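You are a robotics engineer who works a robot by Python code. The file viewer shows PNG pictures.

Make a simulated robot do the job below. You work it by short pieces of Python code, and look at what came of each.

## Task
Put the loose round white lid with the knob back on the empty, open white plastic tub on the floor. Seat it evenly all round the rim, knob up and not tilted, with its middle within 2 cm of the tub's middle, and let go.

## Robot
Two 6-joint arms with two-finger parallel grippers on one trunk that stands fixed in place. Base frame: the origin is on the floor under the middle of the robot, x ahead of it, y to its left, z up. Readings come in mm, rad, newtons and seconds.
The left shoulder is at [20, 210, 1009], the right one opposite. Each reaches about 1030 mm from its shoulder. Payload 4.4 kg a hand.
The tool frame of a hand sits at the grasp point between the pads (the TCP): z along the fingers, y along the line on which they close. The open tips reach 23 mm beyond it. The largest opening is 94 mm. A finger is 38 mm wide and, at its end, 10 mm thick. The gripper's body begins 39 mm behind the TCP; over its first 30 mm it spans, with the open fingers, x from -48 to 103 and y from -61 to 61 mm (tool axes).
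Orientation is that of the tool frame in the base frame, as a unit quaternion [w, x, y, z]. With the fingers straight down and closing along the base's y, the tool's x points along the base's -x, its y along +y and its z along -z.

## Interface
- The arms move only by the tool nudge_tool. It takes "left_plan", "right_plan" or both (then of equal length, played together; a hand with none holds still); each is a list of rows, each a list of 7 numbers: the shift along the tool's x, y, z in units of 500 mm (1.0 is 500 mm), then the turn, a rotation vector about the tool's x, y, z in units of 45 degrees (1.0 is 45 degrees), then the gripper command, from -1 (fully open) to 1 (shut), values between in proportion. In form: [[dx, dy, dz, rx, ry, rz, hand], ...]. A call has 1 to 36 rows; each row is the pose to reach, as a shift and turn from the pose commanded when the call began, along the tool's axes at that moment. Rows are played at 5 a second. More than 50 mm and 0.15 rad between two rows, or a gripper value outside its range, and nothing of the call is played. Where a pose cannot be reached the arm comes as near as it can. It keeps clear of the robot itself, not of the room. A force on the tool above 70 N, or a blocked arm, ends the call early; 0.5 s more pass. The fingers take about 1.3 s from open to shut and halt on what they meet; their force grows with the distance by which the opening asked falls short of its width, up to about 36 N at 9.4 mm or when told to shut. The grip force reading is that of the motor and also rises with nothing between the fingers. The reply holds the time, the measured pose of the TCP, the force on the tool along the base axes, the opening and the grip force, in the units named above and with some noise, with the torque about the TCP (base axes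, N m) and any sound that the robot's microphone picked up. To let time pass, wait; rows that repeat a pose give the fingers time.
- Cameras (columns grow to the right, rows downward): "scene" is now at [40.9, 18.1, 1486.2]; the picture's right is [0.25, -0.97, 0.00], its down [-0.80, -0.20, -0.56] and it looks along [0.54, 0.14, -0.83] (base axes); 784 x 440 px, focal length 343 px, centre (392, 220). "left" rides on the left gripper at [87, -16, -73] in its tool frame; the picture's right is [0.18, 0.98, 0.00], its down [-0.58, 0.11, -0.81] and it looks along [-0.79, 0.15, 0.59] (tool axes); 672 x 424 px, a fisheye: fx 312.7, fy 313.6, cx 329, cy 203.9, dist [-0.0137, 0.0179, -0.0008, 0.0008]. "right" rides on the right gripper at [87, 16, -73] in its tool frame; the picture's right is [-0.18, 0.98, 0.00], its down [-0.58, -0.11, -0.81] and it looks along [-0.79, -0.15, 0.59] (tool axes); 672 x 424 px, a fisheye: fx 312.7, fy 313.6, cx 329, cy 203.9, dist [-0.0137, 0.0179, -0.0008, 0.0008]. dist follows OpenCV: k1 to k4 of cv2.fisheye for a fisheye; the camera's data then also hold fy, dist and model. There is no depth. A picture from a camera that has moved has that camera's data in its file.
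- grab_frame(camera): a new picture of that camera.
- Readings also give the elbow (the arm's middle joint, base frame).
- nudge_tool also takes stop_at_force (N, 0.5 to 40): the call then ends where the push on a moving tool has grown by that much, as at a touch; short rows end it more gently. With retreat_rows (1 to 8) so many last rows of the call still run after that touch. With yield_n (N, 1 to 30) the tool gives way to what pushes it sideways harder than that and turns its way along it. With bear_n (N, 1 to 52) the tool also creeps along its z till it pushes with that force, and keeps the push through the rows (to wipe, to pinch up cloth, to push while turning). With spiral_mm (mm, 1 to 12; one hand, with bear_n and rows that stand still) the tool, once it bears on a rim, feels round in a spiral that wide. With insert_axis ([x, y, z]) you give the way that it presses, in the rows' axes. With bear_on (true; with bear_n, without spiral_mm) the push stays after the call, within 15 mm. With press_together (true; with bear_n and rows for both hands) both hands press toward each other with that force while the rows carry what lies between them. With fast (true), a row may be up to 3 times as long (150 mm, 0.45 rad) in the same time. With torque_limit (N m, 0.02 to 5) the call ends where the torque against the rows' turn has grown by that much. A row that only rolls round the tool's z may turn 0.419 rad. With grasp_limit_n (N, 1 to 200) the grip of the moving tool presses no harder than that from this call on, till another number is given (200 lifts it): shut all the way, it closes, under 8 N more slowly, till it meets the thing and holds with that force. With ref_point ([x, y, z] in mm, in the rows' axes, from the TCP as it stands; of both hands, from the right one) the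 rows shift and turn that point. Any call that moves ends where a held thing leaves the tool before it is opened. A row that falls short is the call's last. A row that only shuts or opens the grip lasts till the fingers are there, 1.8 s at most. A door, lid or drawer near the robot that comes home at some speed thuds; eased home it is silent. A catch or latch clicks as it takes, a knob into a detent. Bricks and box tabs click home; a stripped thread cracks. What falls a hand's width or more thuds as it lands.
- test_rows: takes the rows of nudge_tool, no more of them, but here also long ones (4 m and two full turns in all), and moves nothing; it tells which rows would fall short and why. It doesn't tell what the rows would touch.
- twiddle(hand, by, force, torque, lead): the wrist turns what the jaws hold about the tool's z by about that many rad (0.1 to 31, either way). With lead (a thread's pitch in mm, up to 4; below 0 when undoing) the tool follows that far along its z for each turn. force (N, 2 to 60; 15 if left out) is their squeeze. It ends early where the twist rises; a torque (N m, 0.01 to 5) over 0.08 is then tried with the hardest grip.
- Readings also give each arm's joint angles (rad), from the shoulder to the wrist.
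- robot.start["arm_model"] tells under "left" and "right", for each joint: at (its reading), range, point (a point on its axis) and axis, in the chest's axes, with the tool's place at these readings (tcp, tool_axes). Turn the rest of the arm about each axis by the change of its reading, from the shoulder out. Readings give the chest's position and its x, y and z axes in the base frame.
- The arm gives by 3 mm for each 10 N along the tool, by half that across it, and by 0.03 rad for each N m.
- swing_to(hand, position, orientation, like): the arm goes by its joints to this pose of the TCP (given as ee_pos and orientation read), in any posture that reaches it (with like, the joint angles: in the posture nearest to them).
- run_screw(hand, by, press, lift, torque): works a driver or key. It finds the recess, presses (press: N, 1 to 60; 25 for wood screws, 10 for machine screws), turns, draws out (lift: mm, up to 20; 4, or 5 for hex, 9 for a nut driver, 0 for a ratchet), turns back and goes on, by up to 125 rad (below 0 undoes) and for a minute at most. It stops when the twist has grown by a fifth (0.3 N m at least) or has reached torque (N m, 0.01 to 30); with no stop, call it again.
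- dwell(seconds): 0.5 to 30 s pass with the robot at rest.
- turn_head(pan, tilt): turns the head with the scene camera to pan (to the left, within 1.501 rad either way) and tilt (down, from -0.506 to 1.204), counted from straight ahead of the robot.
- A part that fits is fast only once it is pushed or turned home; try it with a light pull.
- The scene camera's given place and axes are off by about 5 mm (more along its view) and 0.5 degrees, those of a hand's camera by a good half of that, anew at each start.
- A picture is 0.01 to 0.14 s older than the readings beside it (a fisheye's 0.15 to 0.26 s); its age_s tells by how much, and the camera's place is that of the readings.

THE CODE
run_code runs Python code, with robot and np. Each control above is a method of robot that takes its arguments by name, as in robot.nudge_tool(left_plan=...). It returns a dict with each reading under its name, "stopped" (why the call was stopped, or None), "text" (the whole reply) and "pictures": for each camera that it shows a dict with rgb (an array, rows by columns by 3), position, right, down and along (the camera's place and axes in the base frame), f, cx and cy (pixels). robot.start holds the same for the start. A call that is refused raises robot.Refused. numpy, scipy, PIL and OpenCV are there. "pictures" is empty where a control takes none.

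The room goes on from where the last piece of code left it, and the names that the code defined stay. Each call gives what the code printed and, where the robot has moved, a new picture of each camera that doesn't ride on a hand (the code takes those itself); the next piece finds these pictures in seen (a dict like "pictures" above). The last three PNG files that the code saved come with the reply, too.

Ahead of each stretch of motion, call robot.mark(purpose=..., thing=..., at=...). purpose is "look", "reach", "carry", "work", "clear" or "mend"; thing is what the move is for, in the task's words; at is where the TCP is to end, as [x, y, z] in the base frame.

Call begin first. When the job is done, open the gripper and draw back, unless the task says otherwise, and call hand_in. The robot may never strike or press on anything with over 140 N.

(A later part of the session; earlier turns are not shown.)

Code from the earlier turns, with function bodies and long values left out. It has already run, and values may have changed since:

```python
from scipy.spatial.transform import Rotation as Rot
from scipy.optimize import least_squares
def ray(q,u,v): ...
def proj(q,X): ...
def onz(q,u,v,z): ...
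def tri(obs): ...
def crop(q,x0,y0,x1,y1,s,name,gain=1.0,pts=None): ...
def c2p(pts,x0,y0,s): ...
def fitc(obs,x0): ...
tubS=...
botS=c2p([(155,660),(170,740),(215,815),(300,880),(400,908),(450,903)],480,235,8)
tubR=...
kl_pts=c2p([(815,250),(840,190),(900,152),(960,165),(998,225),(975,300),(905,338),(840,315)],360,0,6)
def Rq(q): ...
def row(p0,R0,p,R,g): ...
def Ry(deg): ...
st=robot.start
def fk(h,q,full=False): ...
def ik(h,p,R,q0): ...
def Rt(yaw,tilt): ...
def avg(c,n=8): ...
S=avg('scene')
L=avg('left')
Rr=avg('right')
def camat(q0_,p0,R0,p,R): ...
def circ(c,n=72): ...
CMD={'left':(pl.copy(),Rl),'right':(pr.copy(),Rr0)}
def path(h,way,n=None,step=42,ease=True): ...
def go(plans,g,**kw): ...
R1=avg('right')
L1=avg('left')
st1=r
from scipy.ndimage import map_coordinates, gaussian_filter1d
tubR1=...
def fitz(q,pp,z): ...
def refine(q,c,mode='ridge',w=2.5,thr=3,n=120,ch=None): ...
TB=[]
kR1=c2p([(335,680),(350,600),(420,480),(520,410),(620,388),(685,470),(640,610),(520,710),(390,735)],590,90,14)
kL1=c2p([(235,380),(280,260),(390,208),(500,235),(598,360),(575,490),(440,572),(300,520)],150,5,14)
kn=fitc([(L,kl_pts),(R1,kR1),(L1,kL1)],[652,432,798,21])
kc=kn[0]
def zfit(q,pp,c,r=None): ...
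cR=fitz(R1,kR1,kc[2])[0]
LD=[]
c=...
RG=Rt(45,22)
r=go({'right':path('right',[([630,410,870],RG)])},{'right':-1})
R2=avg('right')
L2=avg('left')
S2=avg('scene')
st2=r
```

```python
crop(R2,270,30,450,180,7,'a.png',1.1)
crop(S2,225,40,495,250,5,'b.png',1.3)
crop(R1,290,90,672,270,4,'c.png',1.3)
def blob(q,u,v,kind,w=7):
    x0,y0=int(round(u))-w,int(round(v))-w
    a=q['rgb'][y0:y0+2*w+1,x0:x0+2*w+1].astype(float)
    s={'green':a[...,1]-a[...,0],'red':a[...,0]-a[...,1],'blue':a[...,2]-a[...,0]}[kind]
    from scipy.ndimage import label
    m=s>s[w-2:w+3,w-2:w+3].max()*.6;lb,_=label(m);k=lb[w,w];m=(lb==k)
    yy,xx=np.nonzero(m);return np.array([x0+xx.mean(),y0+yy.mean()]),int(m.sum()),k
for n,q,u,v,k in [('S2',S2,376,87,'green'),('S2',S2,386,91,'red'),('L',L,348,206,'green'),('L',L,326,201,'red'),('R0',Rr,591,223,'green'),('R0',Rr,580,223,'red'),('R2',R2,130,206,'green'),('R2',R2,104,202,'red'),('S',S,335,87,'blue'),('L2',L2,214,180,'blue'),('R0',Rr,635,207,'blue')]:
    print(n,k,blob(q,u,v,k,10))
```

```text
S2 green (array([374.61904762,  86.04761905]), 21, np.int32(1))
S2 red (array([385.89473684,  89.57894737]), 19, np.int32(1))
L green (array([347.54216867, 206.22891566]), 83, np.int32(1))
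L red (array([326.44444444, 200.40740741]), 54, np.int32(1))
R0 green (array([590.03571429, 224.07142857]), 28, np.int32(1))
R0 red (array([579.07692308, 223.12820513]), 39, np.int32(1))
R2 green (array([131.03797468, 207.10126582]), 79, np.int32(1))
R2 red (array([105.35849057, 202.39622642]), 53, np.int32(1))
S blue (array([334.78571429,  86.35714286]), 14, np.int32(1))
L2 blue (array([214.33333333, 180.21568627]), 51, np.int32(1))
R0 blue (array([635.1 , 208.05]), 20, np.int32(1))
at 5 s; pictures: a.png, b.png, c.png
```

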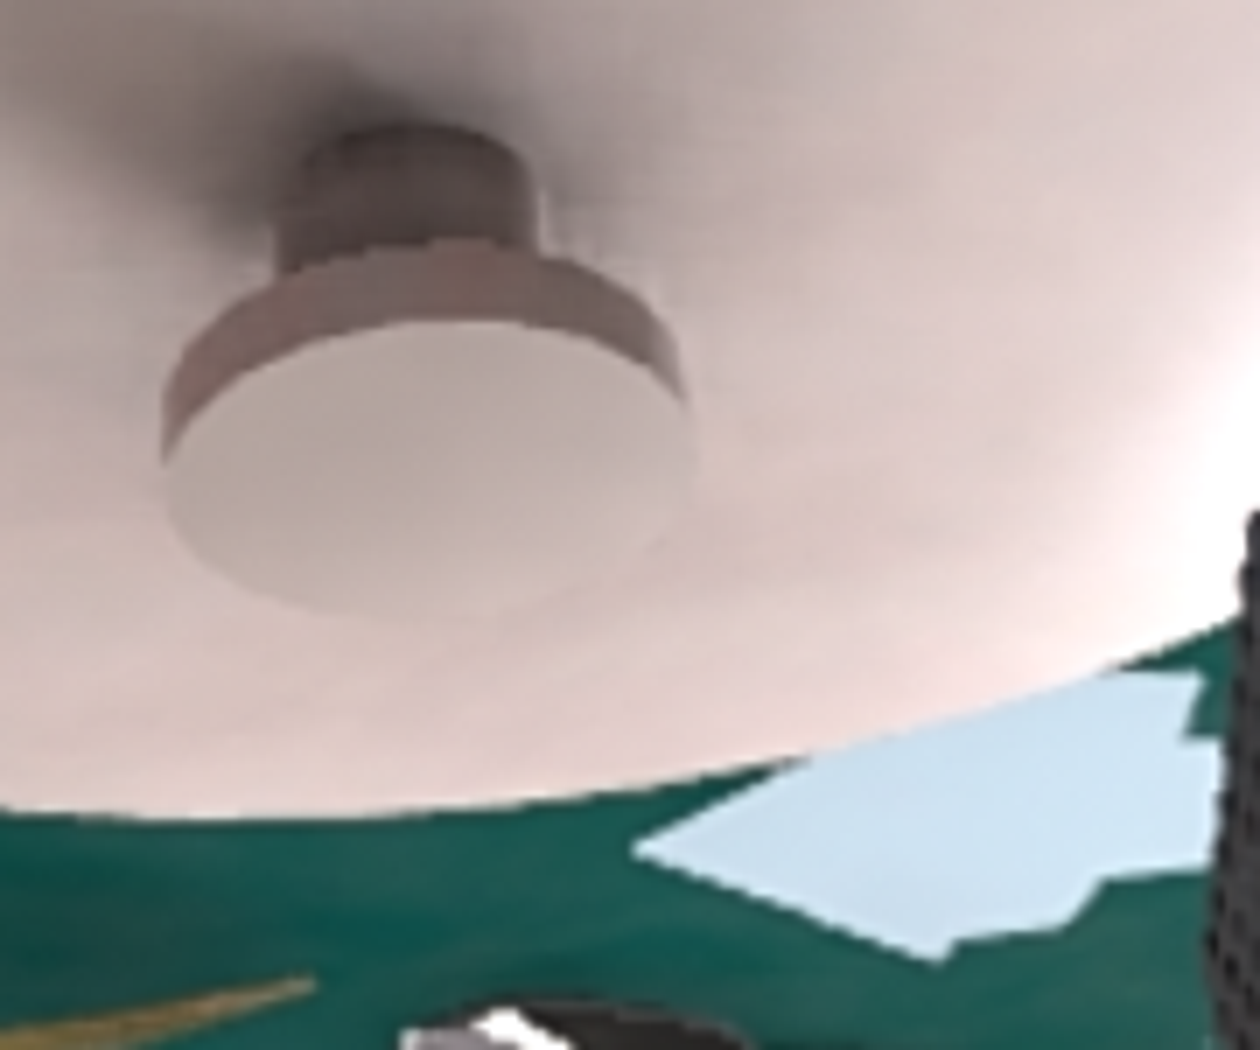

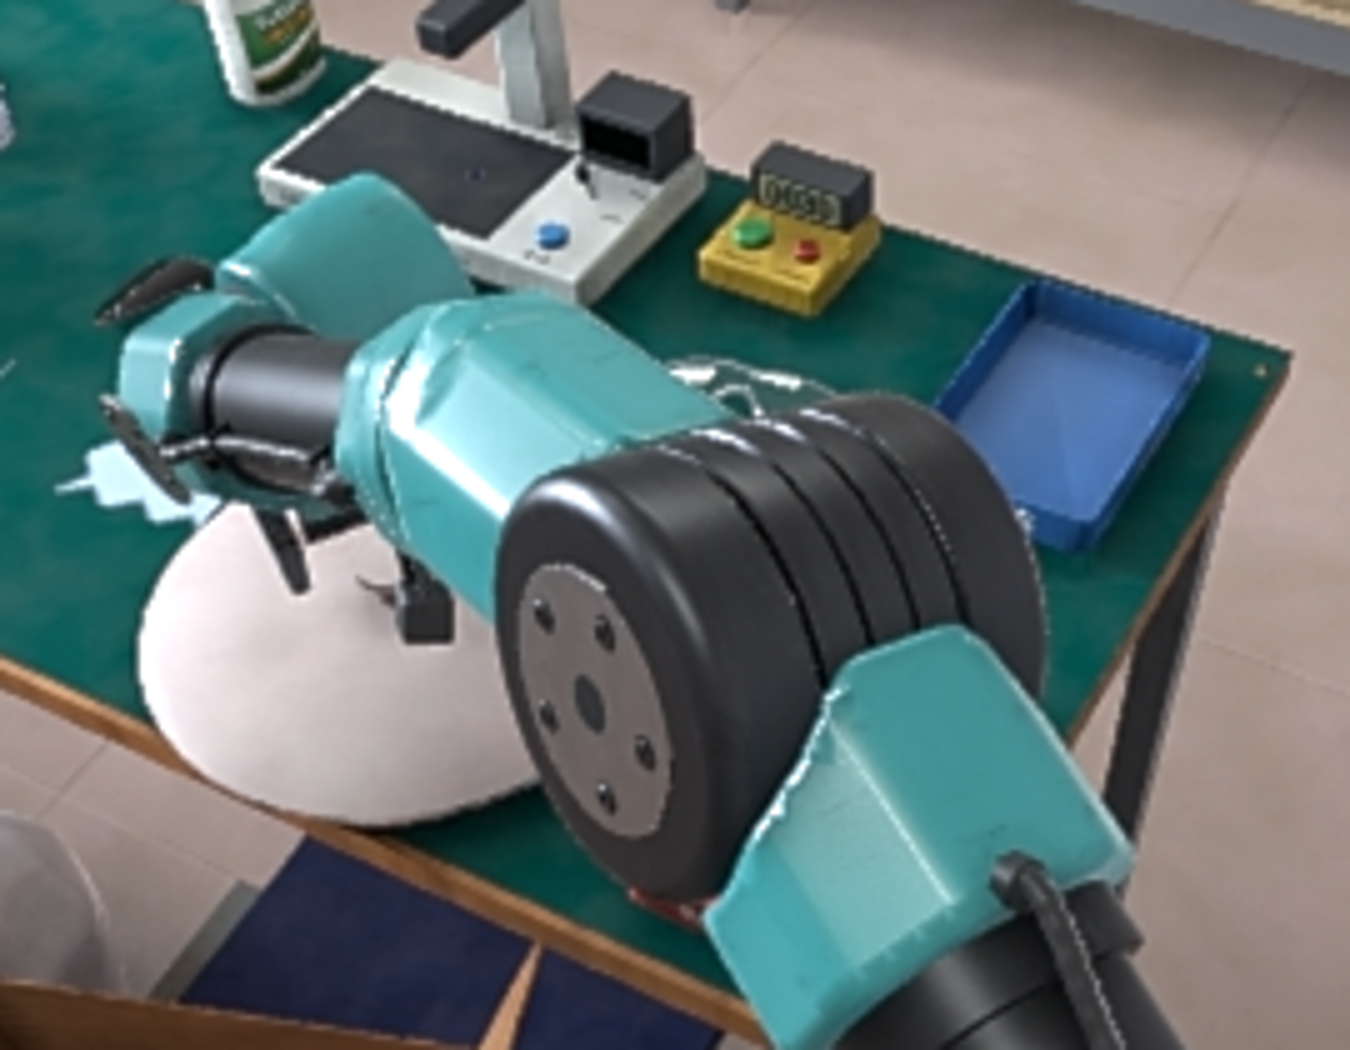

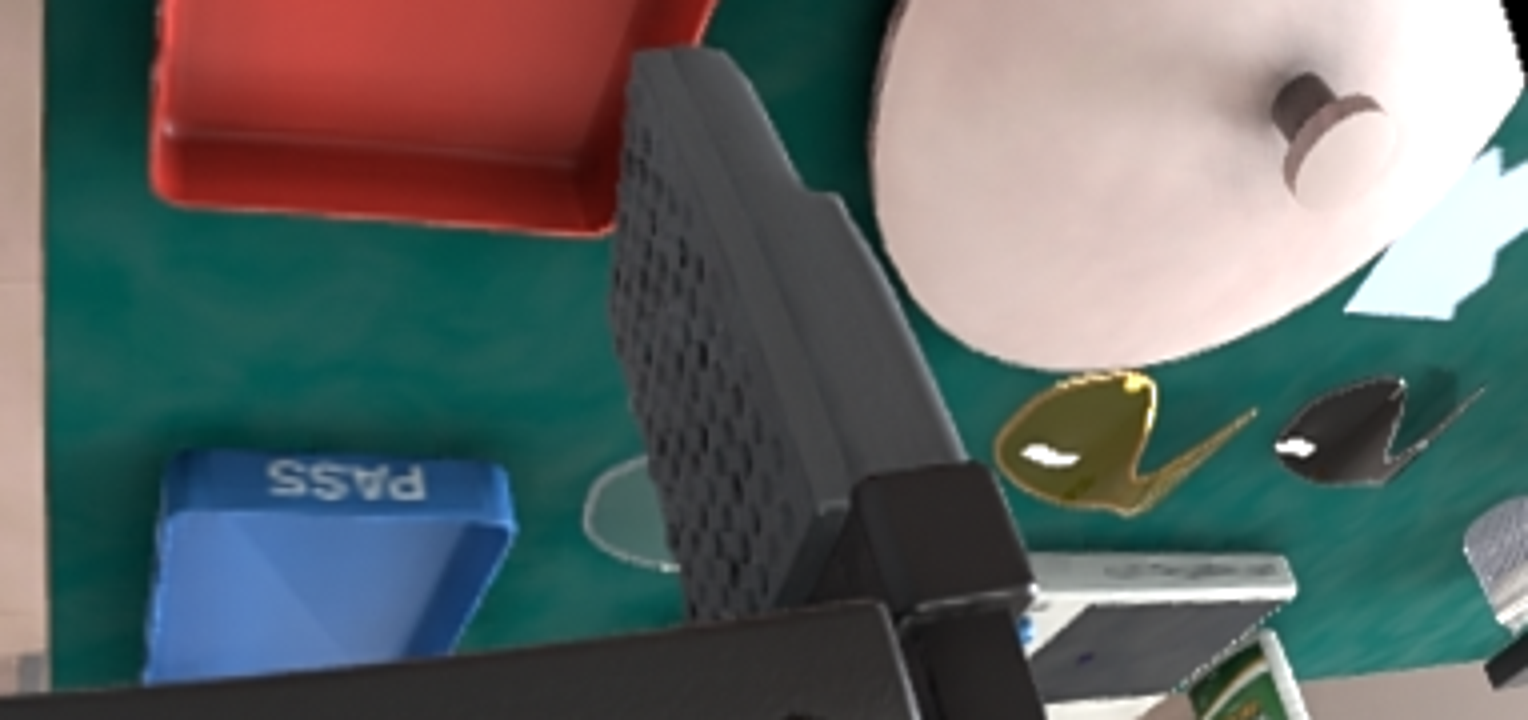

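```python
def rays_cam(q,pp):
    B=np.array([q['right'],q['down'],q['along']]);e=dict(q);e['right'],e['down'],e['along']=np.eye(3)
    return np.array([ray(e,u,v) for u,v in np.atleast_2d(pp)])
def edgefit(q,c,z,**kw):
    e=refine(q,c,mode='edge',**kw)
    for tol in [6,3,1.5]:
        c,sd=fitz(q,e,z);X=np.array([onz(q,u,v,z) for u,v in e]);e=e[np.abs(np.hypot(*(X[:,:2]-c[:2]).T)-c[3])<tol]
    return e
m=c2p([(520,8),(380,90),(250,220),(130,430),(72,620),(110,815),(200,890),(330,913),(500,880),(690,775)],495,0,5)
eR1=edgefit(R1,fitz(R1,m,757)[0],757,w=2,thr=15,ch=0);print(len(eR1),fitz(R1,eR1,757))
m=c2p([(151,10),(172,85),(230,170),(320,235),(400,266),(560,292),(700,286),(980,190),(1060,120)],0,0,2)
eR2=edgefit(R2,fitz(R2,m,757)[0],757,w=3,thr=25,ch=0);print(len(eR2),fitz(R2,eR2,757))
eL2=edgefit(L2,[651.6,428.5,757,151],757,w=3,thr=25,ch=0);print(len(eL2),fitz(L2,eL2,757))
kR2=c2p([(166,465),(210,400),(290,348),(370,326),(450,319),(550,328),(630,358),(685,412),(670,525),(560,592),(330,612),(200,550)],270,30,7)
hR2=c2p([(180,370),(230,305),(300,266),(380,246),(460,240),(560,258),(630,295)],270,30,7)
sR2=c2p([(300,165),(345,135),(410,121),(470,130),(515,160)],270,30,7)
botR1=c2p([(1125,10),(1147,70),(1146,130)],70,0,8)
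V={'S':(S,'scene'),'L':(L,'left'),'L2':(L2,'left'),'L1':(L1,'left'),'R0':(Rr,'right'),'R1':(R1,'right'),'R2':(R2,'right')}
one=lambda u,v,x0,y0,s:c2p([(u,v)],x0,y0,s)[0]
PT={'green':{'S':(374.6,86.05),'L':(347.5,206.2),'R0':(590.0,224.1),'R2':(131.0,207.1)},
 'red':{'S':(385.9,89.6),'L':(326.4,200.4),'R0':(579.1,223.1),'R2':(105.4,202.4)},
 'blue':{'S':(334.8,86.4),'L2':(214.3,180.2),'R0':(635.1,208.05)},
 'c1':{'S':one(445,122,225,110,8),'L':one(968,767,360,0,6),'L2':one(1119,411,0,0,4),'R1':one(1344,312,290,90,4),'R2':one(630,852,270,30,7)},
 'c2':{'S':one(243,66,225,110,8),'L2':one(1327,461,0,0,4),'R1':one(1451,319,290,90,4),'R2':one(940,964,270,30,7)},
 'c3':{'S':one(90,223,225,110,8),'L':one(1360,645,360,0,6),'L2':one(1414,277,0,0,4)},
 'screw':{'S':one(388,97,380,90,4),'R0':one(1055,686,100,0,3)},
 'dot':{'S':one(476,175,225,40,5),'R1':one(1085,659,290,90,4),'L1':one(508,398,0,0,2)},
 'seam':{'S':one(726,452,380,90,4),'R0':one(529,426,100,0,3)}}
# circles: name -> (centre key, z key, r key)
CI=[('tub','tz','tr',{'S':TB[0][1],'R0':TB[1][1],'R1':TB[2][1]},.7),
    ('tub','bz','br',{'S':botS,'R1':botR1},.8),
    ('lid','lz','lr',{'S':LD[0][1],'L':LD[1][1],'L1':LD[2][1],'L2':eL2,'R1':eR1,'R2':eR2},1.2),
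    ('lid','kz','kr',{'L':kl_pts,'L1':kL1,'R1':kR1,'R2':kR2},.7),
    ('lid','hz','kr',{'R2':hR2,'R1':c2p([(295,590),(330,480),(400,405),(480,350),(560,330)],590,90,14)},.7),
    ('lid','sz','sr',{'R2':sR2,'R1':c2p([(250,390),(265,335),(310,285),(375,255)],590,90,14)},.7)]
def BA(pose_sig=(.5,.08),rot_h=.3,pos_h=3,verbose=True):
    X0={'tub':[660,-434],'tz':[342],'tr':[143],'bz':[0],'br':[112],'lid':[651,431],'lz':[758],'lr':[151],'kz':[800],'kr':[20.5],'hz':[790],'sz':[765],'sr':[11]}
    for c in ['scene','left','right']: X0[c]=np.zeros(6)
    for v in V:
        if v!='S': X0['v'+v]=np.zeros(6)
    for k,o in PT.items(): X0['p'+k]=tri([(V[v][0],*uv) for v,uv in o.items()])[0] if k!='seam' else [1360,-592,0]
    keys=list(X0);ix=np.cumsum([0]+[len(X0[k]) for k in keys])
    un=lambda x:{k:x[ix[i]:ix[i+1]] for i,k in enumerate(keys)}
    RC=[{v:rays_cam(V[v][0],pp) for v,pp in c[3].items()} for c in CI]
    def f(x,rep=False):
        X=un(x);C={v:corr(q,X[c]+(X['v'+v] if v!='S' else 0)) for v,(q,c) in V.items()};r=[]
        r+=list(X['scene']/[5,5,8,.5,.5,.5])
        for c in ['left','right']: r+=list(X[c]/[pos_h,pos_h,pos_h*1.6,rot_h,rot_h,rot_h])
        for v in V:
            if v!='S': r+=list(X['v'+v]/np.repeat(pose_sig,3))
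        r+=[X['pseam'][2]/1,X['bz'][0]/3]
        for k,o in PT.items():
            for v,uv in o.items():
                e=proj(C[v],X['p'+k])[0]-uv;r+=list(e/.6)
                if rep: print(k,v,e.round(1),end='; ')
        for c,rc in zip(CI,RC):
            for v,d in rc.items():
                q=C[v];D=d@np.array([q['right'],q['down'],q['along']]);t=(X[c[1]][0]-q['position'][2])/D[:,2]
                W=q['position']+D*t[:,None];w=W[:,:2]-X[c[0]];rr=np.hypot(*w.T);T=np.c_[-w[:,1]/rr,w[:,0]/rr,0*rr];N=np.cross(D,T);N/=np.linalg.norm(N,axis=1)[:,None]
                e=(rr-X[c[2]][0])*np.abs(np.sum(N[:,:2]*w,1)/rr)/t*q['f'];r+=list(e/c[4])
                if rep: print(c[1],v,np.sqrt(np.mean(e**2)).round(2),end='; ')
        return np.array(r)
    s=least_squares(f,np.concatenate([np.array(X0[k],float) for k in keys]),x_scale='jac')
    X=un(s.x);SD=un(np.sqrt(np.diag(np.linalg.inv(s.jac.T@s.jac))))
    if verbose: f(s.x,True);print()
    print('cost',2*s.cost,len(s.fun))
    for k in keys:
        if k[0] not in 'pv' or verbose: print(k,X[k].round(2),SD[k].round(1))
    return X
def corr(q,e):
    B=np.array([q['right'],q['down'],q['along']]).T;u,_,vt=np.linalg.svd(B);B=u@vt
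    o=dict(q);o['position']=q['position']+B@e[:3];B=B@Rot.from_rotvec(np.radians(e[3:6])).as_matrix()
    o['right'],o['down'],o['along']=B.T;return o
XB=BA()
XB2=BA(pose_sig=(1.5,.3),verbose=True)
```

```text
74 (array([659.69550839, 452.28120121, 757.        , 154.96033733]), np.float64(0.46032050965567295))
65 (array([661.69868624, 441.83344742, 757.        , 162.27540167]), np.float64(0.5389565670537999))
26 (array([653.84329532, 421.51970154, 757.        , 149.71602658]), np.float64(0.2610344226682253))
green S [ 0.1 -0.6]; green L [0.1 0.1]; green R0 [ 0.3 -0.1]; green R2 [-0.2 -0.3]; red S [-0.2 -0.3]; red L [ 0.3 -0.1]; red R0 [0.  0.6]; red R2 [-0.3 -0.4]; blue S [-0.1 -0.1]; blue L2 [-0.1  0.1]; blue R0 [-0.  -0.1]; c1 S [-0.   0.4]; c1 L [-0.7 -0.1]; c1 L2 [ 0.2 -0.1]; c1 R1 [0.5 0.4]; c1 R2 [0.  0.1]; c2 S [0.3 0.2]; c2 L2 [ 0.2 -0.1]; c2 R1 [0.4 0.3]; c2 R2 [-0.2 -0.1]; c3 S [-0.  0.]; c3 L [-0.   0.1]; c3 L2 [-0. -0.]; screw S [ 0.2 -0.3]; screw R0 [ 0.1 -0.3]; dot S [-0.1 -0.1]; dot R1 [-0.1 -0.1]; dot L1 [-0.1  0. ]; seam S [-0.2  0.3]; seam R0 [-0.1  0.3]; tz S 0.21; tz R0 0.18; tz R1 0.16; bz S 0.42; bz R1 0.25; lz S 0.18; lz L 0.18; lz L1 0.26; lz L2 0.45; lz R1 0.37; lz R2 0.37; kz L 0.26; kz L1 0.16; kz R1 0.37; kz R2 0.4; hz R2 0.48; hz R1 0.41; sz R2 3.77; sz R1 2.6; 
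cost 298.7524542332587 858
tub [ 659.65 -435.95] [2.8 2.7]
tz [344.03] [4.]
tr [142.8] [0.6]
bz [-0.57] [3.]
br [121.02] [2.8]
lid [654.96 432.38] [1.3 1.7]
lz [764.83] [2.2]
lr [148.73] [0.4]
kz [808.08] [2.1]
kr [20.03] [0.1]
hz [801.08] [2.2]
sz [761.02] [3.1]
sr [14.96] [2.3]
scene [-3.08 -3.74 -2.3   0.2   0.23  0.  ] [2.8 2.6 2.2 0.1 0.1 0.1]
left [ 2.66  4.1   3.39 -0.07  0.13 -0.04] [1.7 1.9 1.7 0.1 0.1 0.1]
right [-2.89 -2.39  4.89  0.02 -0.35  0.2 ] [1.4 2.  1.4 0.1 0.1 0.1]
vL [0.33 0.06 0.03 0.   0.04 0.03] [0.5 0.5 0.5 0.1 0.1 0.1]
vL2 [ 0.55  0.03  0.19 -0.02  0.13  0.06] [0.5 0.5 0.5 0.1 0.1 0.1]
vL1 [-0.81  0.02 -0.18  0.02 -0.15 -0.1 ] [0.5 0.5 0.5 0.1 0.1 0.1]
vR0 [ 0.15  0.08 -0.02 -0.04  0.06  0.02] [0.5 0.5 0.5 0.1 0.1 0.1]
vR1 [-0.55  0.3  -0.05 -0.08 -0.03  0.03] [0.5 0.4 0.5 0.1 0.1 0.1]
vR2 [ 0.32 -0.44  0.13  0.13 -0.05 -0.03] [0.5 0.5 0.5 0.1 0.1 0.1]
pgreen [1036.61  331.62  779.96] [2.9 2.2 2.5]
pred [1026.75  290.38  778.86] [2.7 2.2 2.5]
pblue [992.63 459.96 783.72] [2.7 2.4 2.8]
pc1 [801.84 583.08 748.04] [1.8 2.1 2.4]
pc2 [814.56 677.33 747.59] [2.  2.3 2.5]
pc3 [714.11 692.6  748.58] [1.9 2.2 2.8]
pscrew [1025.86  -25.17  742.08] [7.4 2.8 5.1]
pdot [1053.5   539.06  777.47] [3.3 2.5 3. ]
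pseam [ 1.3652e+03 -5.9892e+02  1.0000e-02] [5.3 4.5 1. ]
green S [ 0.2 -0.4]; green L [0.2 0.1]; green R0 [ 0.1 -0.3]; green R2 [-0.2 -0.1]; red S [-0.2 -0.1]; red L [ 0.4 -0.1]; red R0 [-0.1  0.4]; red R2 [-0.3 -0.2]; blue S [-0.3 -0. ]; blue L2 [-0.1  0.1]; blue R0 [-0.1 -0.1]; c1 S [-0.   0.3]; c1 L [-0.7 -0. ]; c1 L2 [ 0.  -0.1]; c1 R1 [0.2 0.2]; c1 R2 [0.3 0.1]; c2 S [0.3 0.1]; c2 L2 [ 0.1 -0. ]; c2 R1 [-0.   0.1]; c2 R2 [ 0.1 -0. ]; c3 S [-0.1 -0.1]; c3 L [-0.1  0.1]; c3 L2 [-0.  -0.1]; screw S [ 0.2 -0.3]; screw R0 [ 0.1 -0.2]; dot S [ 0.  -0.1]; dot R1 [ 0.  -0.1]; dot L1 [-0.  0.]; seam S [-0.2  0.3]; seam R0 [-0.1  0.3]; tz S 0.21; tz R0 0.19; tz R1 0.17; bz S 0.34; bz R1 0.27; lz S 0.18; lz L 0.17; lz L1 0.2; lz L2 0.16; lz R1 0.27; lz R2 0.29; kz L 0.33; kz L1 0.14; kz R1 0.43; kz R2 0.33; hz R2 0.44; hz R1 0.55; sz R2 3.75; sz R1 2.53; 
cost 264.2519728007368 858
tub [ 658.72 -435.03] [4.2 4.4]
tz [349.23] [5.4]
tr [142.21] [0.9]
bz [-0.29] [3.]
br [117.99] [3.6]
lid [652.57 430.94] [2.4 2.1]
lz [765.58] [2.8]
lr [148.25] [0.6]
kz [809.17] [2.7]
kr [19.84] [0.2]
hz [802.21] [2.7]
sz [762.04] [3.6]
sr [15.06] [2.3]
scene [-2.13 -3.84 -1.72  0.16  0.21 -0.19] [3.  2.9 3.2 0.1 0.2 0.2]
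left [ 1.85  2.31  2.69 -0.03  0.1  -0.05] [2.1 2.2 2.5 0.2 0.2 0.2]
right [-2.96 -1.92  3.27  0.05 -0.22  0.05] [1.9 2.1 2.3 0.2 0.2 0.2]
vL [ 1.15  0.53  0.01  0.    0.11 -0.01] [1.3 1.3 1.3 0.2 0.2 0.2]
vL2 [ 0.69  0.06  0.01 -0.04  0.22  0.05] [1.4 1.4 1.4 0.2 0.2 0.2]
vL1 [-1.38 -0.    0.24  0.01 -0.24 -0.09] [1.3 1.3 1.3 0.2 0.2 0.2]
vR0 [ 0.39 -0.08  0.26 -0.11  0.03 -0.02] [1.4 1.3 1.2 0.2 0.2 0.2]
vR1 [-2.02  0.06 -0.17 -0.14 -0.08  0.03] [1.2 1.2 1.1 0.2 0.2 0.2]
vR2 [ 0.89 -0.46  0.23  0.3  -0.18  0.03] [1.3 1.2 1.3 0.2 0.2 0.2]
pgreen [1032.4   331.24  780.79] [4.5 2.8 3.2]
pred [1022.65  290.18  779.78] [4.3 2.8 3.1]
pblue [988.93 460.06 784.24] [4.4 3.  3.5]
pc1 [799.59 582.34 747.85] [3.1 2.7 3.1]
pc2 [812.29 676.63 747.15] [3.4 3.1 3.2]
pc3 [711.9  691.87 748.02] [3.1 3.  3.5]
pscrew [1022.76  -24.17  744.17] [8.2 3.5 5.5]
pdot [1047.29  536.69  779.68] [5.2 3.3 3.7]
pseam [ 1.36775e+03 -5.98520e+02  1.00000e-02] [6.6 5.8 1. ]
at 5 s; pictures: none, as the robot has not moved
```

```python
CIall=CI;CI=CIall[:5]
XB=BA(pose_sig=(1,.2),verbose=False)
R2c=corr(R2,XB['right']+XB['vR2']);R1c=corr(R1,XB['right']+XB['vR1'])
c=XB['lid']
print('stem',zfit(R2c,sR2,c),zfit(R1c,CIall[5][3]['R1'],c))
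# fingertip corners in the tool frame
p2=np.array(st2['right_ee_pos']);Rq2=Rq(st2['right_orientation'])
rr=robot.grab_frame(camera='right');print(rr['text'])
def intool(q,u,v,y):
    o=Rq2.inv().apply(q['position']-p2);d=Rq2.inv().apply(ray(q,u,v));return (o+d*(y-o[1])/d[1]).round(1)
for u,v,y in [(419,278,-47),(486,383,-47),(896,207,47),(884,330,47),(350,497,-47),(463,530,-47)]:
    print(intool(R2c,u/2-.5,v/2-.5,y),intool(R2,u/2-.5,v/2-.5,y))
print(Rq2.inv().apply(R2['position']-p2),Rq2.inv().apply(R2c['position']-p2),(Rq2*RG.inv()).as_rotvec())
```

```text
Traceback (most recent call last):
  File "code15", line 3, in <module>
    XB=BA(pose_sig=(1,.2),verbose=False)
  File "code14", line 65, in BA
    X=un(s.x);SD=un(np.sqrt(np.diag(np.linalg.inv(s.jac.T@s.jac))))
                                    ~~~~~~~~~~~~~^^^^^^^^^^^^^^^
numpy.linalg.LinAlgError: Singular matrix
at 5 s; pictures: none, as the robot has not moved
```

```python
_inv=np.linalg.inv
try:
    np.linalg.inv=lambda A:_inv(A+1e-9*np.eye(len(A)))
    XB=BA(pose_sig=(1,.2),verbose=False)
finally:
    np.linalg.inv=_inv
R2c=corr(R2,XB['right']+XB['vR2']);R1c=corr(R1,XB['right']+XB['vR1'])
c=XB['lid']
print('stem',zfit(R2c,sR2,c),zfit(R1c,CIall[5][3]['R1'],c))
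p2=np.array(st2['right_ee_pos']);Rq2=Rq(st2['right_orientation'])
rr=robot.grab_frame(camera='right');print(rr['text'])
def intool(q,u,v,y):
    o=Rq2.inv().apply(q['position']-p2);d=Rq2.inv().apply(ray(q,u,v));return (o+d*(y-o[1])/d[1]).round(1)
for u,v,y in [(419,278,-47),(486,383,-47),(896,207,47),(884,330,47),(350,497,-47),(463,530,-47)]:
    print(intool(R2c,u/2-.5,v/2-.5,y),intool(R2,u/2-.5,v/2-.5,y))
print(Rq2.inv().apply(R2['position']-p2),Rq2.inv().apply(R2c['position']-p2),(Rq2*RG.inv()).as_rotvec())
```

```text
cost 63.86053478831896 849
tub [ 660.21 -434.48] [3.7 3.8]
tz [346.81] [5.]
tr [142.51] [0.9]
bz [-0.45] [3.]
br [119.54] [3.4]
lid [653.95 432.23] [1.9 1.9]
lz [766.04] [2.6]
lr [148.39] [0.5]
kz [808.98] [2.4]
kr [20.04] [0.2]
hz [801.97] [2.5]
sz [-636874.73] [31622.8]
sr [-357794.08] [31622.8]
scene [-2.7  -4.34 -1.77  0.2   0.19 -0.11] [2.9 2.8 2.8 0.1 0.2 0.1]
left [ 2.68  3.13  2.98 -0.12  0.12 -0.02] [1.9 2.1 2.1 0.2 0.2 0.2]
right [-2.4  -1.71  3.77  0.01 -0.26  0.12] [1.7 2.1 1.9 0.1 0.2 0.1]
stem (array([780.4,  10. ]), np.float64(0.08)) (array([780.8,  10.4]), np.float64(0.16))
taken
[ 20.2 -47.   16.8] [ 17.8 -47.   16.7]
[-13.7 -47.   17.4] [-18.  -47.   17.6]
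[ 7.5 47.  32.9] [15.  47.  20.4]
[-30.5  47.   33.3] [-19.1  47.   20. ]
[ 19.7 -47.  -30.3] [ 17.6 -47.  -32.5]
[-15.6 -47.  -18.6] [-19.8 -47.  -20.3]
[ 86.81592039  14.92043922 -73.66557174] [ 85.40327761  12.82431647 -69.82617617] [0.00067707 0.00304904 0.00109243]
at 5 s; pictures: none, as the robot has not moved
```

```python
crop(R1,130,90,560,350,3,'a.png',1.8);crop(L1,95,80,530,340,3,'b.png',1.8)
for q,s_,h in [(Rr,st,'right'),(R1,st1,'right'),(R2,st2,'right'),(L,st,'left'),(L1,st1,'left'),(L2,st2,'left')]:
    Ri=Rq(s_[h+'_orientation']).inv();print(Ri.apply(q['position']-s_[h+'_ee_pos']).round(1),Ri.apply([q['right'],q['down'],q['along']]).round(4).tolist())
    print('   fk',fk(h,s_[h+'_joint angles'])[0].round(1),s_[h+'_ee_pos'])
```

```text
[ 88.1  16.3 -74.5] [[-0.1825, 0.9832, -0.0011], [-0.5825, -0.1089, -0.8055], [-0.7921, -0.1464, 0.5926]]
   fk [ 547.5 -189.2  996.2] [548.3, -189.6, 996.1]
[ 87.5  15.8 -72.1] [[-0.1837, 0.983, -0.0035], [-0.5814, -0.1115, -0.806], [-0.7926, -0.1459, 0.592]]
   fk [538.9 110.1 950.6] [539.9, 109.8, 951.4]
[ 86.8  14.9 -73.7] [[-0.1851, 0.9827, -0.0017], [-0.5792, -0.1104, -0.8077], [-0.794, -0.1486, 0.5896]]
   fk [629.5 410.7 870.3] [628.1, 412.0, 869.7]
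[ 87.2 -16.2 -73.2] [[0.1842, 0.9829, -0.0027], [-0.5808, 0.1067, -0.807], [-0.793, 0.1502, 0.5905]]
   fk [ 662.2  221.3 1044.3] [662.7, 221.2, 1044.1]
[ 85.5 -14.7 -73.4] [[0.1845, 0.9828, -0.0023], [-0.5807, 0.1071, -0.807], [-0.7929, 0.1503, 0.5904]]
   fk [ 559.9  618.7 1120.8] [559.2, 617.9, 1121.2]
[ 86.  -15.3 -72.3] [[0.1845, 0.9828, -0.0025], [-0.581, 0.1071, -0.8069], [-0.7927, 0.1504, 0.5907]]
   fk [ 560.7  617.9 1121. ] [558.9, 618.0, 1121.9]
at 5 s; pictures: a.png, b.png
```

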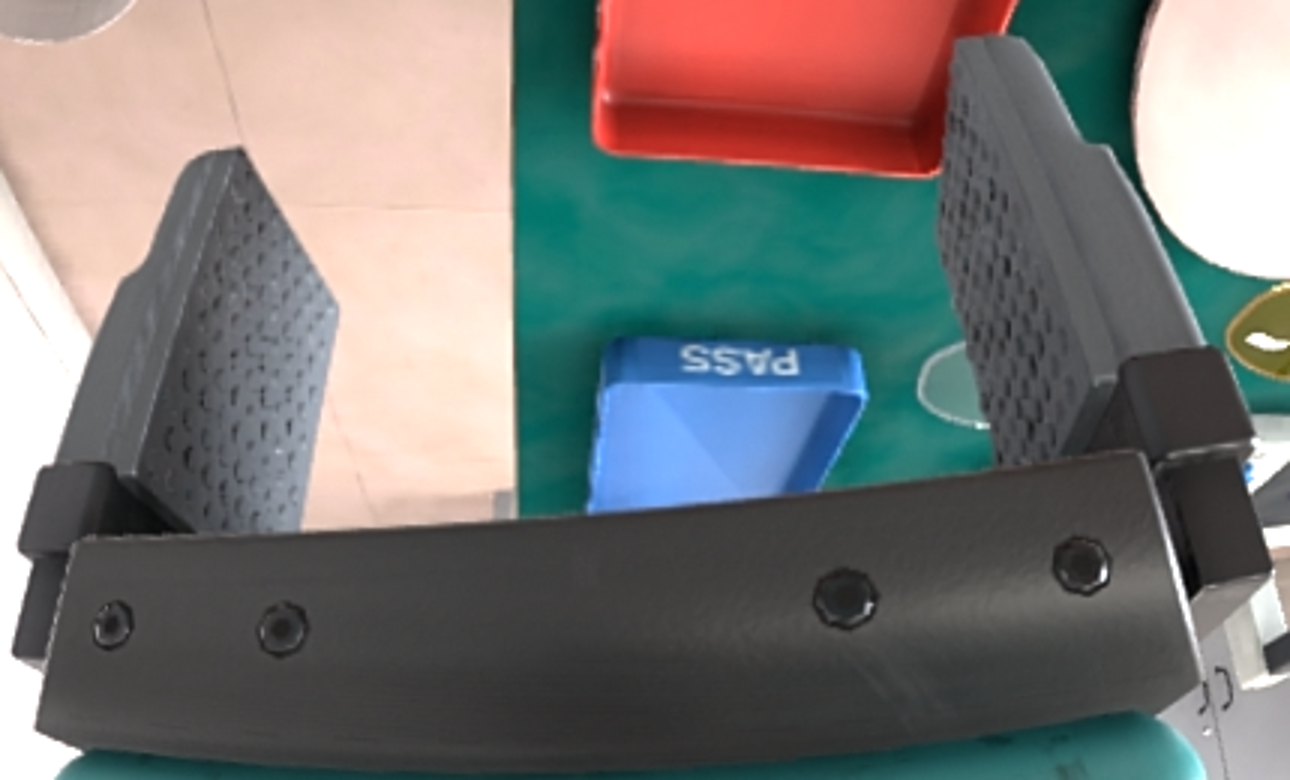

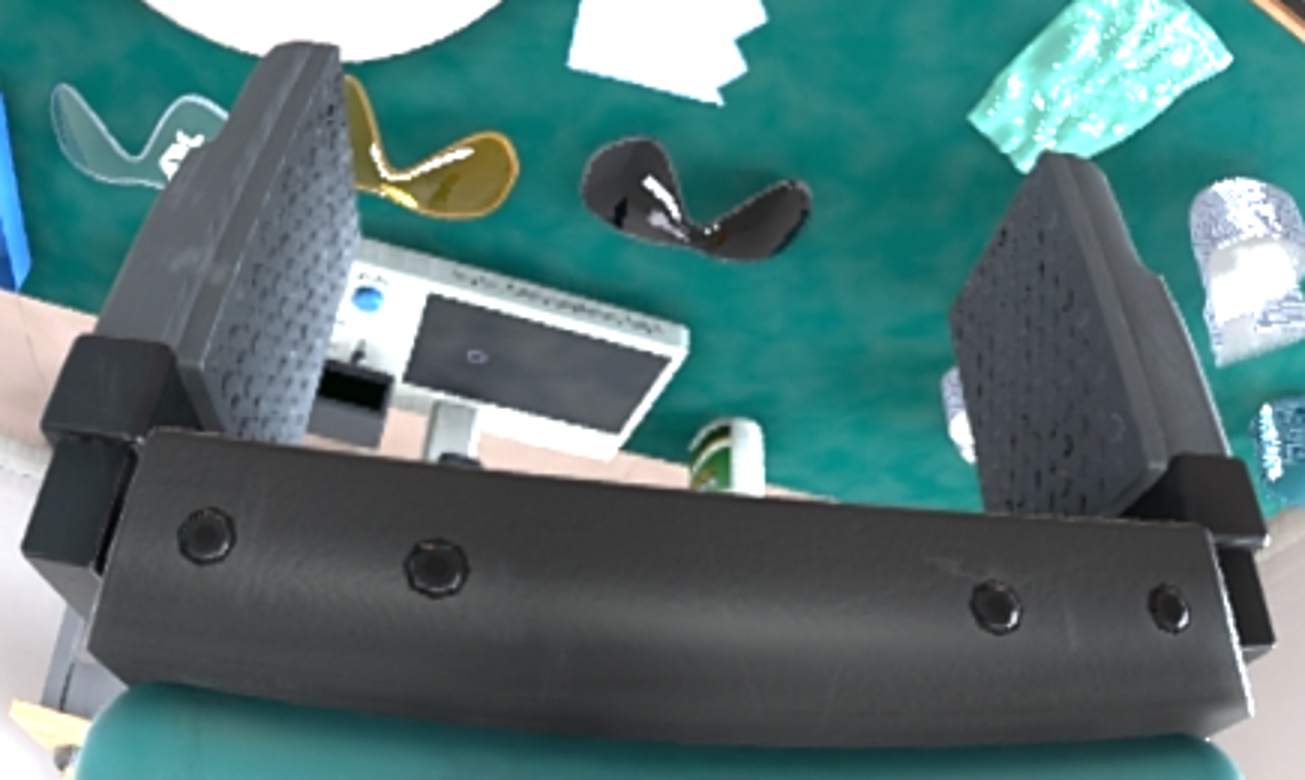

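```python
TC={'right':dict(Rr,position=np.array([87,16,-73.]),right=np.array([-.1842,.9829,-.0025]),down=np.array([-.5808,-.109,-.8068]),along=np.array([-.793,-.148,.591])),
    'left':dict(L,position=np.array([87,-16,-73.]),right=np.array([.1842,.9829,-.0025]),down=np.array([-.5808,.107,-.807]),along=np.array([-.793,.150,.5905]))}
GR={'right':c2p([(112,624),(283,629),(846,598),(1083,566),(242,147),(340,305),(956,40),(76,539),(1144,450),(37,729),(1201,680)],130,90,3),
    'left':c2p([(206,535),(437,567),(997,607),(1169,608),(338,45),(948,315),(1045,152),(149,429),(1207,524),(87,648),(1253,714)],95,80,3)}
def gpts(g,h):
    xs,y1,y2,zs,xf,zf,xb,yb,zb,zb2,yf=g
    return np.array([[xs,-y1,zs],[xs,-y2,zs],[xs,y2,zs],[xs,y1,zs],[xf,-yf,zf],[-xf,-yf if h=='right' else yf,zf],[xf,yf,zf],[xb,-yb,zb],[xb,yb,zb],[xb,-yb,zb2],[xb,yb,zb2]])
CI=CIall
def BA(pose_sig=(.8,.12),rot_h=.3,pos_h=3,verbose=False,extra={}):
    X0={'tub':[660,-434],'tz':[342],'tr':[143],'bz':[0],'br':[112],'lid':[653,432],'lz':[765],'lr':[149],'kz':[808],'kr':[20],'hz':[801],'sz':[780],'sr':[10],'g':[30,42,24,-48,17,20,30,50,-39,-57,47]}
    X0.update(extra)
    for c in ['scene','left','right']: X0[c]=XB[c]
    for v in V:
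        if v!='S': X0['v'+v]=np.zeros(6)
    for k,o in PT.items(): X0['p'+k]=XB['p'+k] if 'p'+k in XB else tri([(V[v][0],*uv) for v,uv in o.items()])[0]
    keys=list(X0);ix=np.cumsum([0]+[len(X0[k]) for k in keys])
    un=lambda x:{k:x[ix[i]:ix[i+1]] for i,k in enumerate(keys)}
    RC=[{v:rays_cam(V[v][0],pp) for v,pp in c[3].items()} for c in CI]
    def f(x,rep=False):
        X=un(x);C={v:corr(q,X[c]+(X['v'+v] if v!='S' else 0)) for v,(q,c) in V.items()};r=[]
        r+=list(X['scene']/[5,5,8,.5,.5,.5])
        for c in ['left','right']:
            r+=list(X[c]/[pos_h,pos_h,pos_h*1.6,rot_h,rot_h,rot_h])
            e=proj(corr(TC[c],X[c]),gpts(X['g'],c))-GR[c];r+=list(e.ravel()/1.2)
            if rep: print(c,e.round(1).tolist())
        r+=[(X['g'][10]-47)/.4,(X['g'][5]-22)/2]
        for v in V:
            if v!='S': r+=list(X['v'+v]/np.repeat(pose_sig,3))
        r+=[X['pseam'][2]/1,X['bz'][0]/3]
        for k,o in PT.items():
            for v,uv in o.items(): r+=list((proj(C[v],X['p'+k])[0]-uv)/.5)
        for c,rc in zip(CI,RC):
            for v,d in rc.items():
                q=C[v];D=d@np.array([q['right'],q['down'],q['along']]);t=(X[c[1]][0]-q['position'][2])/D[:,2]
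                W=q['position']+D*t[:,None];w=W[:,:2]-X[c[0]];rr=np.hypot(*w.T);T=np.c_[-w[:,1]/rr,w[:,0]/rr,0*rr];N=np.cross(D,T);N/=np.linalg.norm(N,axis=1)[:,None]
                e=(rr-X[c[2]][0])*np.abs(np.sum(N[:,:2]*w,1)/rr)/t*q['f'];r+=list(e/c[4])
                if rep: print(c[1],v,np.sqrt(np.mean(e**2)).round(2),end='; ')
        return np.array(r)
    s=least_squares(f,np.concatenate([np.array(X0[k],float) for k in keys]),x_scale='jac')
    X=un(s.x);SD=un(np.sqrt(np.diag(np.linalg.inv(s.jac.T@s.jac))))
    f(s.x,True);print('\ncost',2*s.cost,len(s.fun))
    for k in keys:
        if k[0] not in 'p' or verbose: print(k,X[k].round(2),SD[k].round(1))
    return X
XB=BA()
```

```text
left [[-0.1, 0.5], [-0.0, 0.4], [0.2, -0.2], [0.4, -0.3], [-0.7, 0.1], [0.2, -1.0], [-0.7, -0.9], [0.7, -0.2], [-0.2, 0.5], [-0.6, 0.5], [-0.5, -0.6]]
right [[0.4, 0.3], [0.1, -0.0], [-0.1, -0.1], [-0.1, -0.6], [0.1, 0.2], [0.2, 0.8], [1.0, 0.1], [0.4, 0.3], [-0.8, 0.0], [-0.9, -0.2], [0.8, -0.2]]
tz S 0.2; tz R0 0.19; tz R1 0.17; bz S 0.33; bz R1 0.25; lz S 0.21; lz L 0.22; lz L1 0.24; lz L2 0.28; lz R1 0.31; lz R2 0.25; kz L 0.26; kz L1 0.21; kz R1 0.33; kz R2 0.31; hz R2 0.43; hz R1 0.2; sz R2 0.12; sz R1 0.11; 
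cost 93.6477132780743 904
tub [ 658.05 -432.43] [2.4 2.5]
tz [348.99] [3.9]
tr [142.23] [0.7]
bz [-0.33] [3.]
br [118.13] [2.8]
lid [650.92 432.17] [1.  0.7]
lz [767.01] [1.6]
lr [147.84] [0.3]
kz [809.61] [1.5]
kr [20.01] [0.1]
hz [802.64] [1.5]
sz [781.24] [1.7]
sr [10.01] [0.7]
g [ 26.14  38.01  20.84 -48.09  17.76  21.18  25.58  45.35 -39.69 -57.85
  46.77] [1.1 0.7 0.4 1.4 0.3 1.4 1.1 0.9 1.5 1.4 0.3]
scene [-3.92 -3.46 -1.45  0.18  0.18 -0.16] [2.6 2.4 2.1 0.1 0.1 0.1]
left [ 2.06  1.21  0.47 -0.11  0.2  -0.09] [0.3 1.1 1.1 0.1 0.1 0.1]
right [-0.56 -2.57  1.77 -0.04 -0.25  0.08] [0.3 1.1 1.1 0.1 0.1 0.1]
vL [ 1.51  0.41  0.34 -0.04  0.12  0.11] [0.6 0.7 0.7 0.1 0.1 0.1]
vL2 [ 0.8   0.13  0.24 -0.05  0.16  0.07] [0.7 0.7 0.8 0.1 0.1 0.1]
vL1 [-1.07  0.04 -0.08  0.   -0.17 -0.11] [0.7 0.7 0.7 0.1 0.1 0.1]
vR0 [ 0.27 -0.07  0.12 -0.04  0.07 -0.01] [0.8 0.7 0.7 0.1 0.1 0.1]
vR1 [-1.86 -0.1   0.2  -0.09 -0.06  0.04] [0.7 0.6 0.6 0.1 0.1 0.1]
vR2 [ 0.36  0.01 -0.29  0.17 -0.1   0.02] [0.6 0.6 0.7 0.1 0.1 0.1]
at 5 s; pictures: none, as the robot has not moved
```

```python
G=np.array([649.3,429.8,812.8])
robot.mark(purpose='reach',thing='knob of the round white lid',at=G.tolist())
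pp=path('right',[(G,RG)],n=5)
rows=[row(*CMD['right'],p,R,g) for (p,R),g in zip(pp,[-.9,-.75,-.6,-.45,-.4])]+[row(*CMD['right'],G,RG,1)]
r=robot.nudge_tool(right_plan=rows);print(r['text']);CMD['right']=(G,RG);st3=r
R3=avg('right',4);L3=avg('left',4)
crop(R3,0,0,672,424,2,'a.png',1.1);crop(L3,0,0,400,200,4,'b.png',1.1)
```

```text
time_s: 7.4
left_ee_pos: [558.8, 617.8, 1122.0]
left_orientation: [0.0, 0.0, 1.0, -0.001]
left_ft_force: [0.4, 0.7, 0.4]
left_torque: [0.02, 0.0, 0.0]
left_width: 94.0
left_grasp_force: 0.0
left_joint angles: [0.375, 0.428, 0.0, 1.307, -0.339, 1.29, -0.3]
left_elbow: [235.5, 425.7, 1362.9]
right_ee_pos: [650.2, 429.4, 813.6]
right_orientation: [0.176, -0.375, 0.907, 0.072]
right_ft_force: [0.6, -2.1, 1.9]
right_torque: [-0.08, -0.03, -0.02]
right_width: 39.3
right_grasp_force: 36.1
right_joint angles: [-0.838, 1.59, 0.0, 0.661, -0.349, 0.794, 0.239]
right_elbow: [334.6, 130.2, 1078.5]
right joints allow a turn about the tool's z of: [2.618, -3.142]
chest position: [0.1, -1.2, 1009.1]
chest axes: [[1.0, -0.0002, 0.0], [0.0002, 1.0, 0.0001], [0.0, -0.0001, 1.0]]
head pan, tilt: [0.25, 0.976]
at 7 s; pictures: scene, a.png, b.png
```

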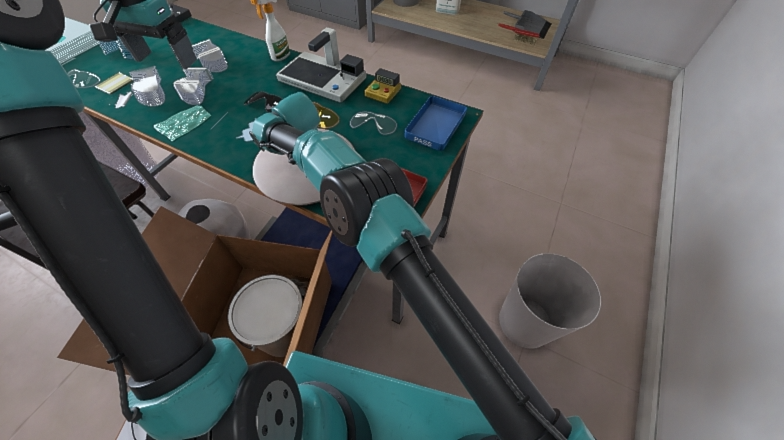

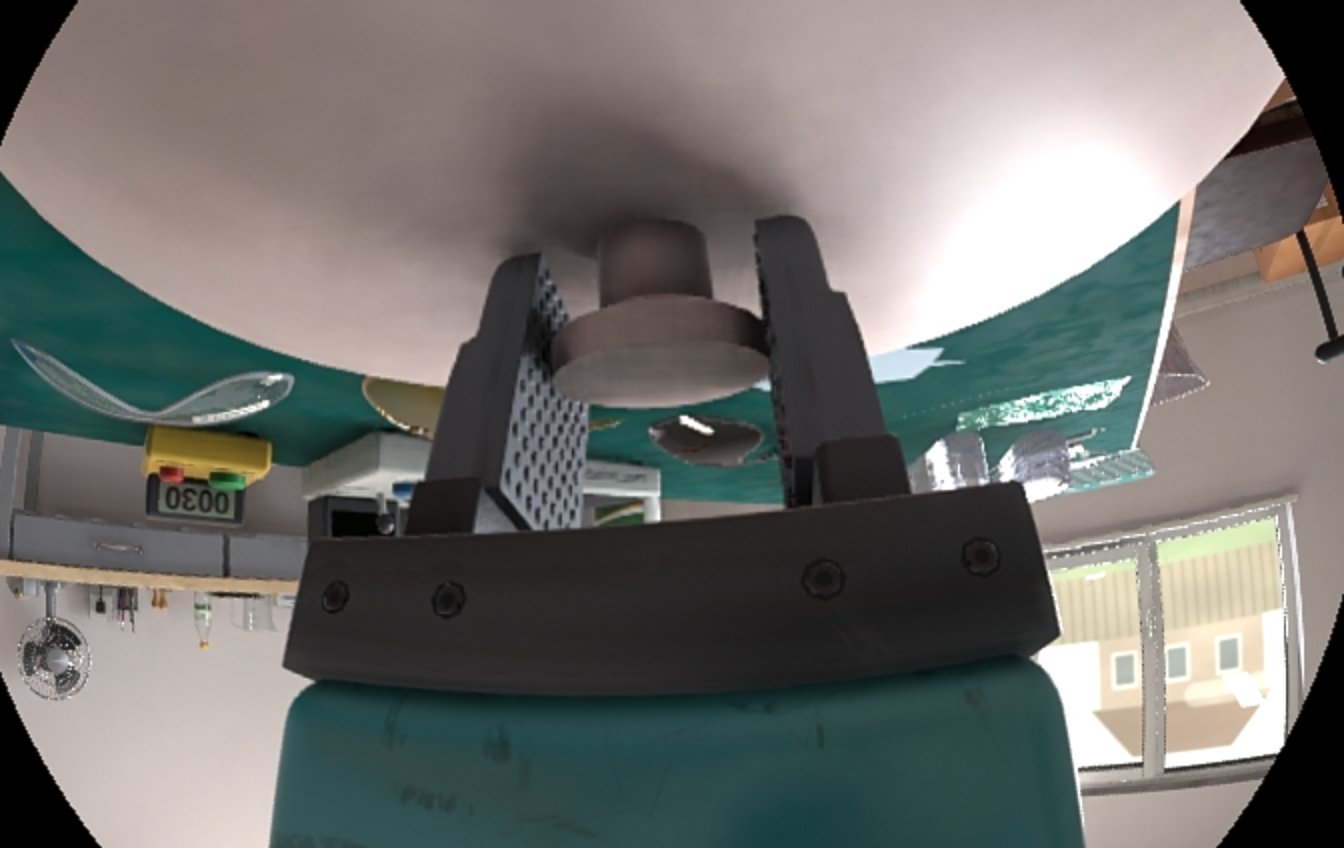

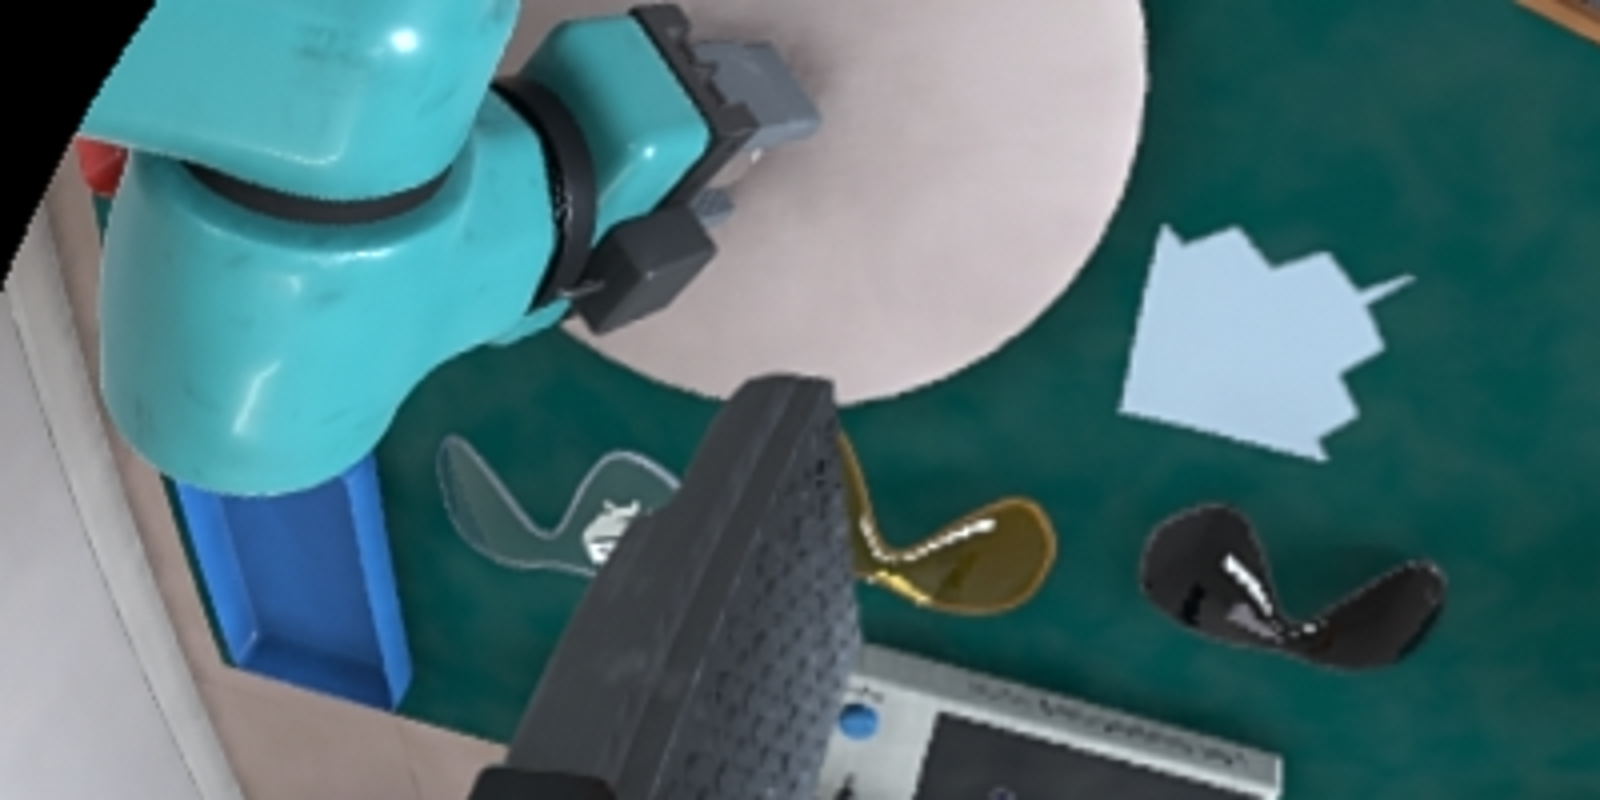

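```python
H=np.array([656.5,-434.5,450])
pp=path('right',[([646,422,875],RG),([636,300,915],RG),([630,-100,900],RG),([645,-300,765],RG),([655,-422,550],RG),(H,RG)],step=40)
rows=[row(*CMD['right'],p,R,1) for p,R in pp]
print(len(rows),np.linalg.norm(np.diff([G]+[p for p,_ in pp],axis=0),axis=1).round())
t=robot.test_rows(right_plan=rows)['text'];print(t)
if 'every row is in reach' in t:
    robot.mark(purpose='carry',thing='round white lid with the knob',at=[656.5,-434.5,400])
    r=go({'right':pp},{'right':1});st4=r
    R4=avg('right',4);S4=avg('scene');L4=avg('left',2)
    crop(R4,0,0,672,424,2,'a.png',1.1);crop(S4,470,220,630,365,7,'b.png',1.4)
```

```text
32 [17. 30. 27. 38. 47. 42. 39. 40. 40. 41. 41. 40. 40. 39. 38. 36. 36. 39.
 42. 43. 42. 39. 37. 40. 41. 41. 41. 39. 38. 39. 28. 14.]
every row is in reach
time_s: 14.3
left_ee_pos: [558.8, 617.9, 1121.9]
left_orientation: [0.0, 0.0, 1.0, -0.001]
left_ft_force: [1.0, -0.6, -0.5]
left_torque: [-0.01, 0.02, -0.04]
left_width: 94.0
left_grasp_force: 0.0
left_joint angles: [0.375, 0.428, 0.0, 1.307, -0.339, 1.29, -0.3]
left_elbow: [235.5, 425.7, 1362.9]
right_ee_pos: [655.9, -432.9, 449.4]
right_orientation: [0.175, -0.376, 0.907, 0.072]
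right_ft_force: [-0.7, 0.3, -1.9]
right_torque: [0.0, 0.02, -0.03]
right_width: 39.2
right_grasp_force: 35.7
right_joint angles: [0.485, 1.461, 0.0, 1.075, 0.183, 0.339, -1.485]
right_elbow: [434.2, -417.3, 943.5]
right joints allow a turn about the tool's z of: [4.538, -1.396]
chest position: [0.1, -1.1, 1009.1]
chest axes: [[1.0, 0.0, -0.0001], [0.0, 1.0, 0.0], [0.0001, 0.0, 1.0]]
head pan, tilt: [0.25, 0.976]
at 14 s; pictures: scene, a.png, b.png
```

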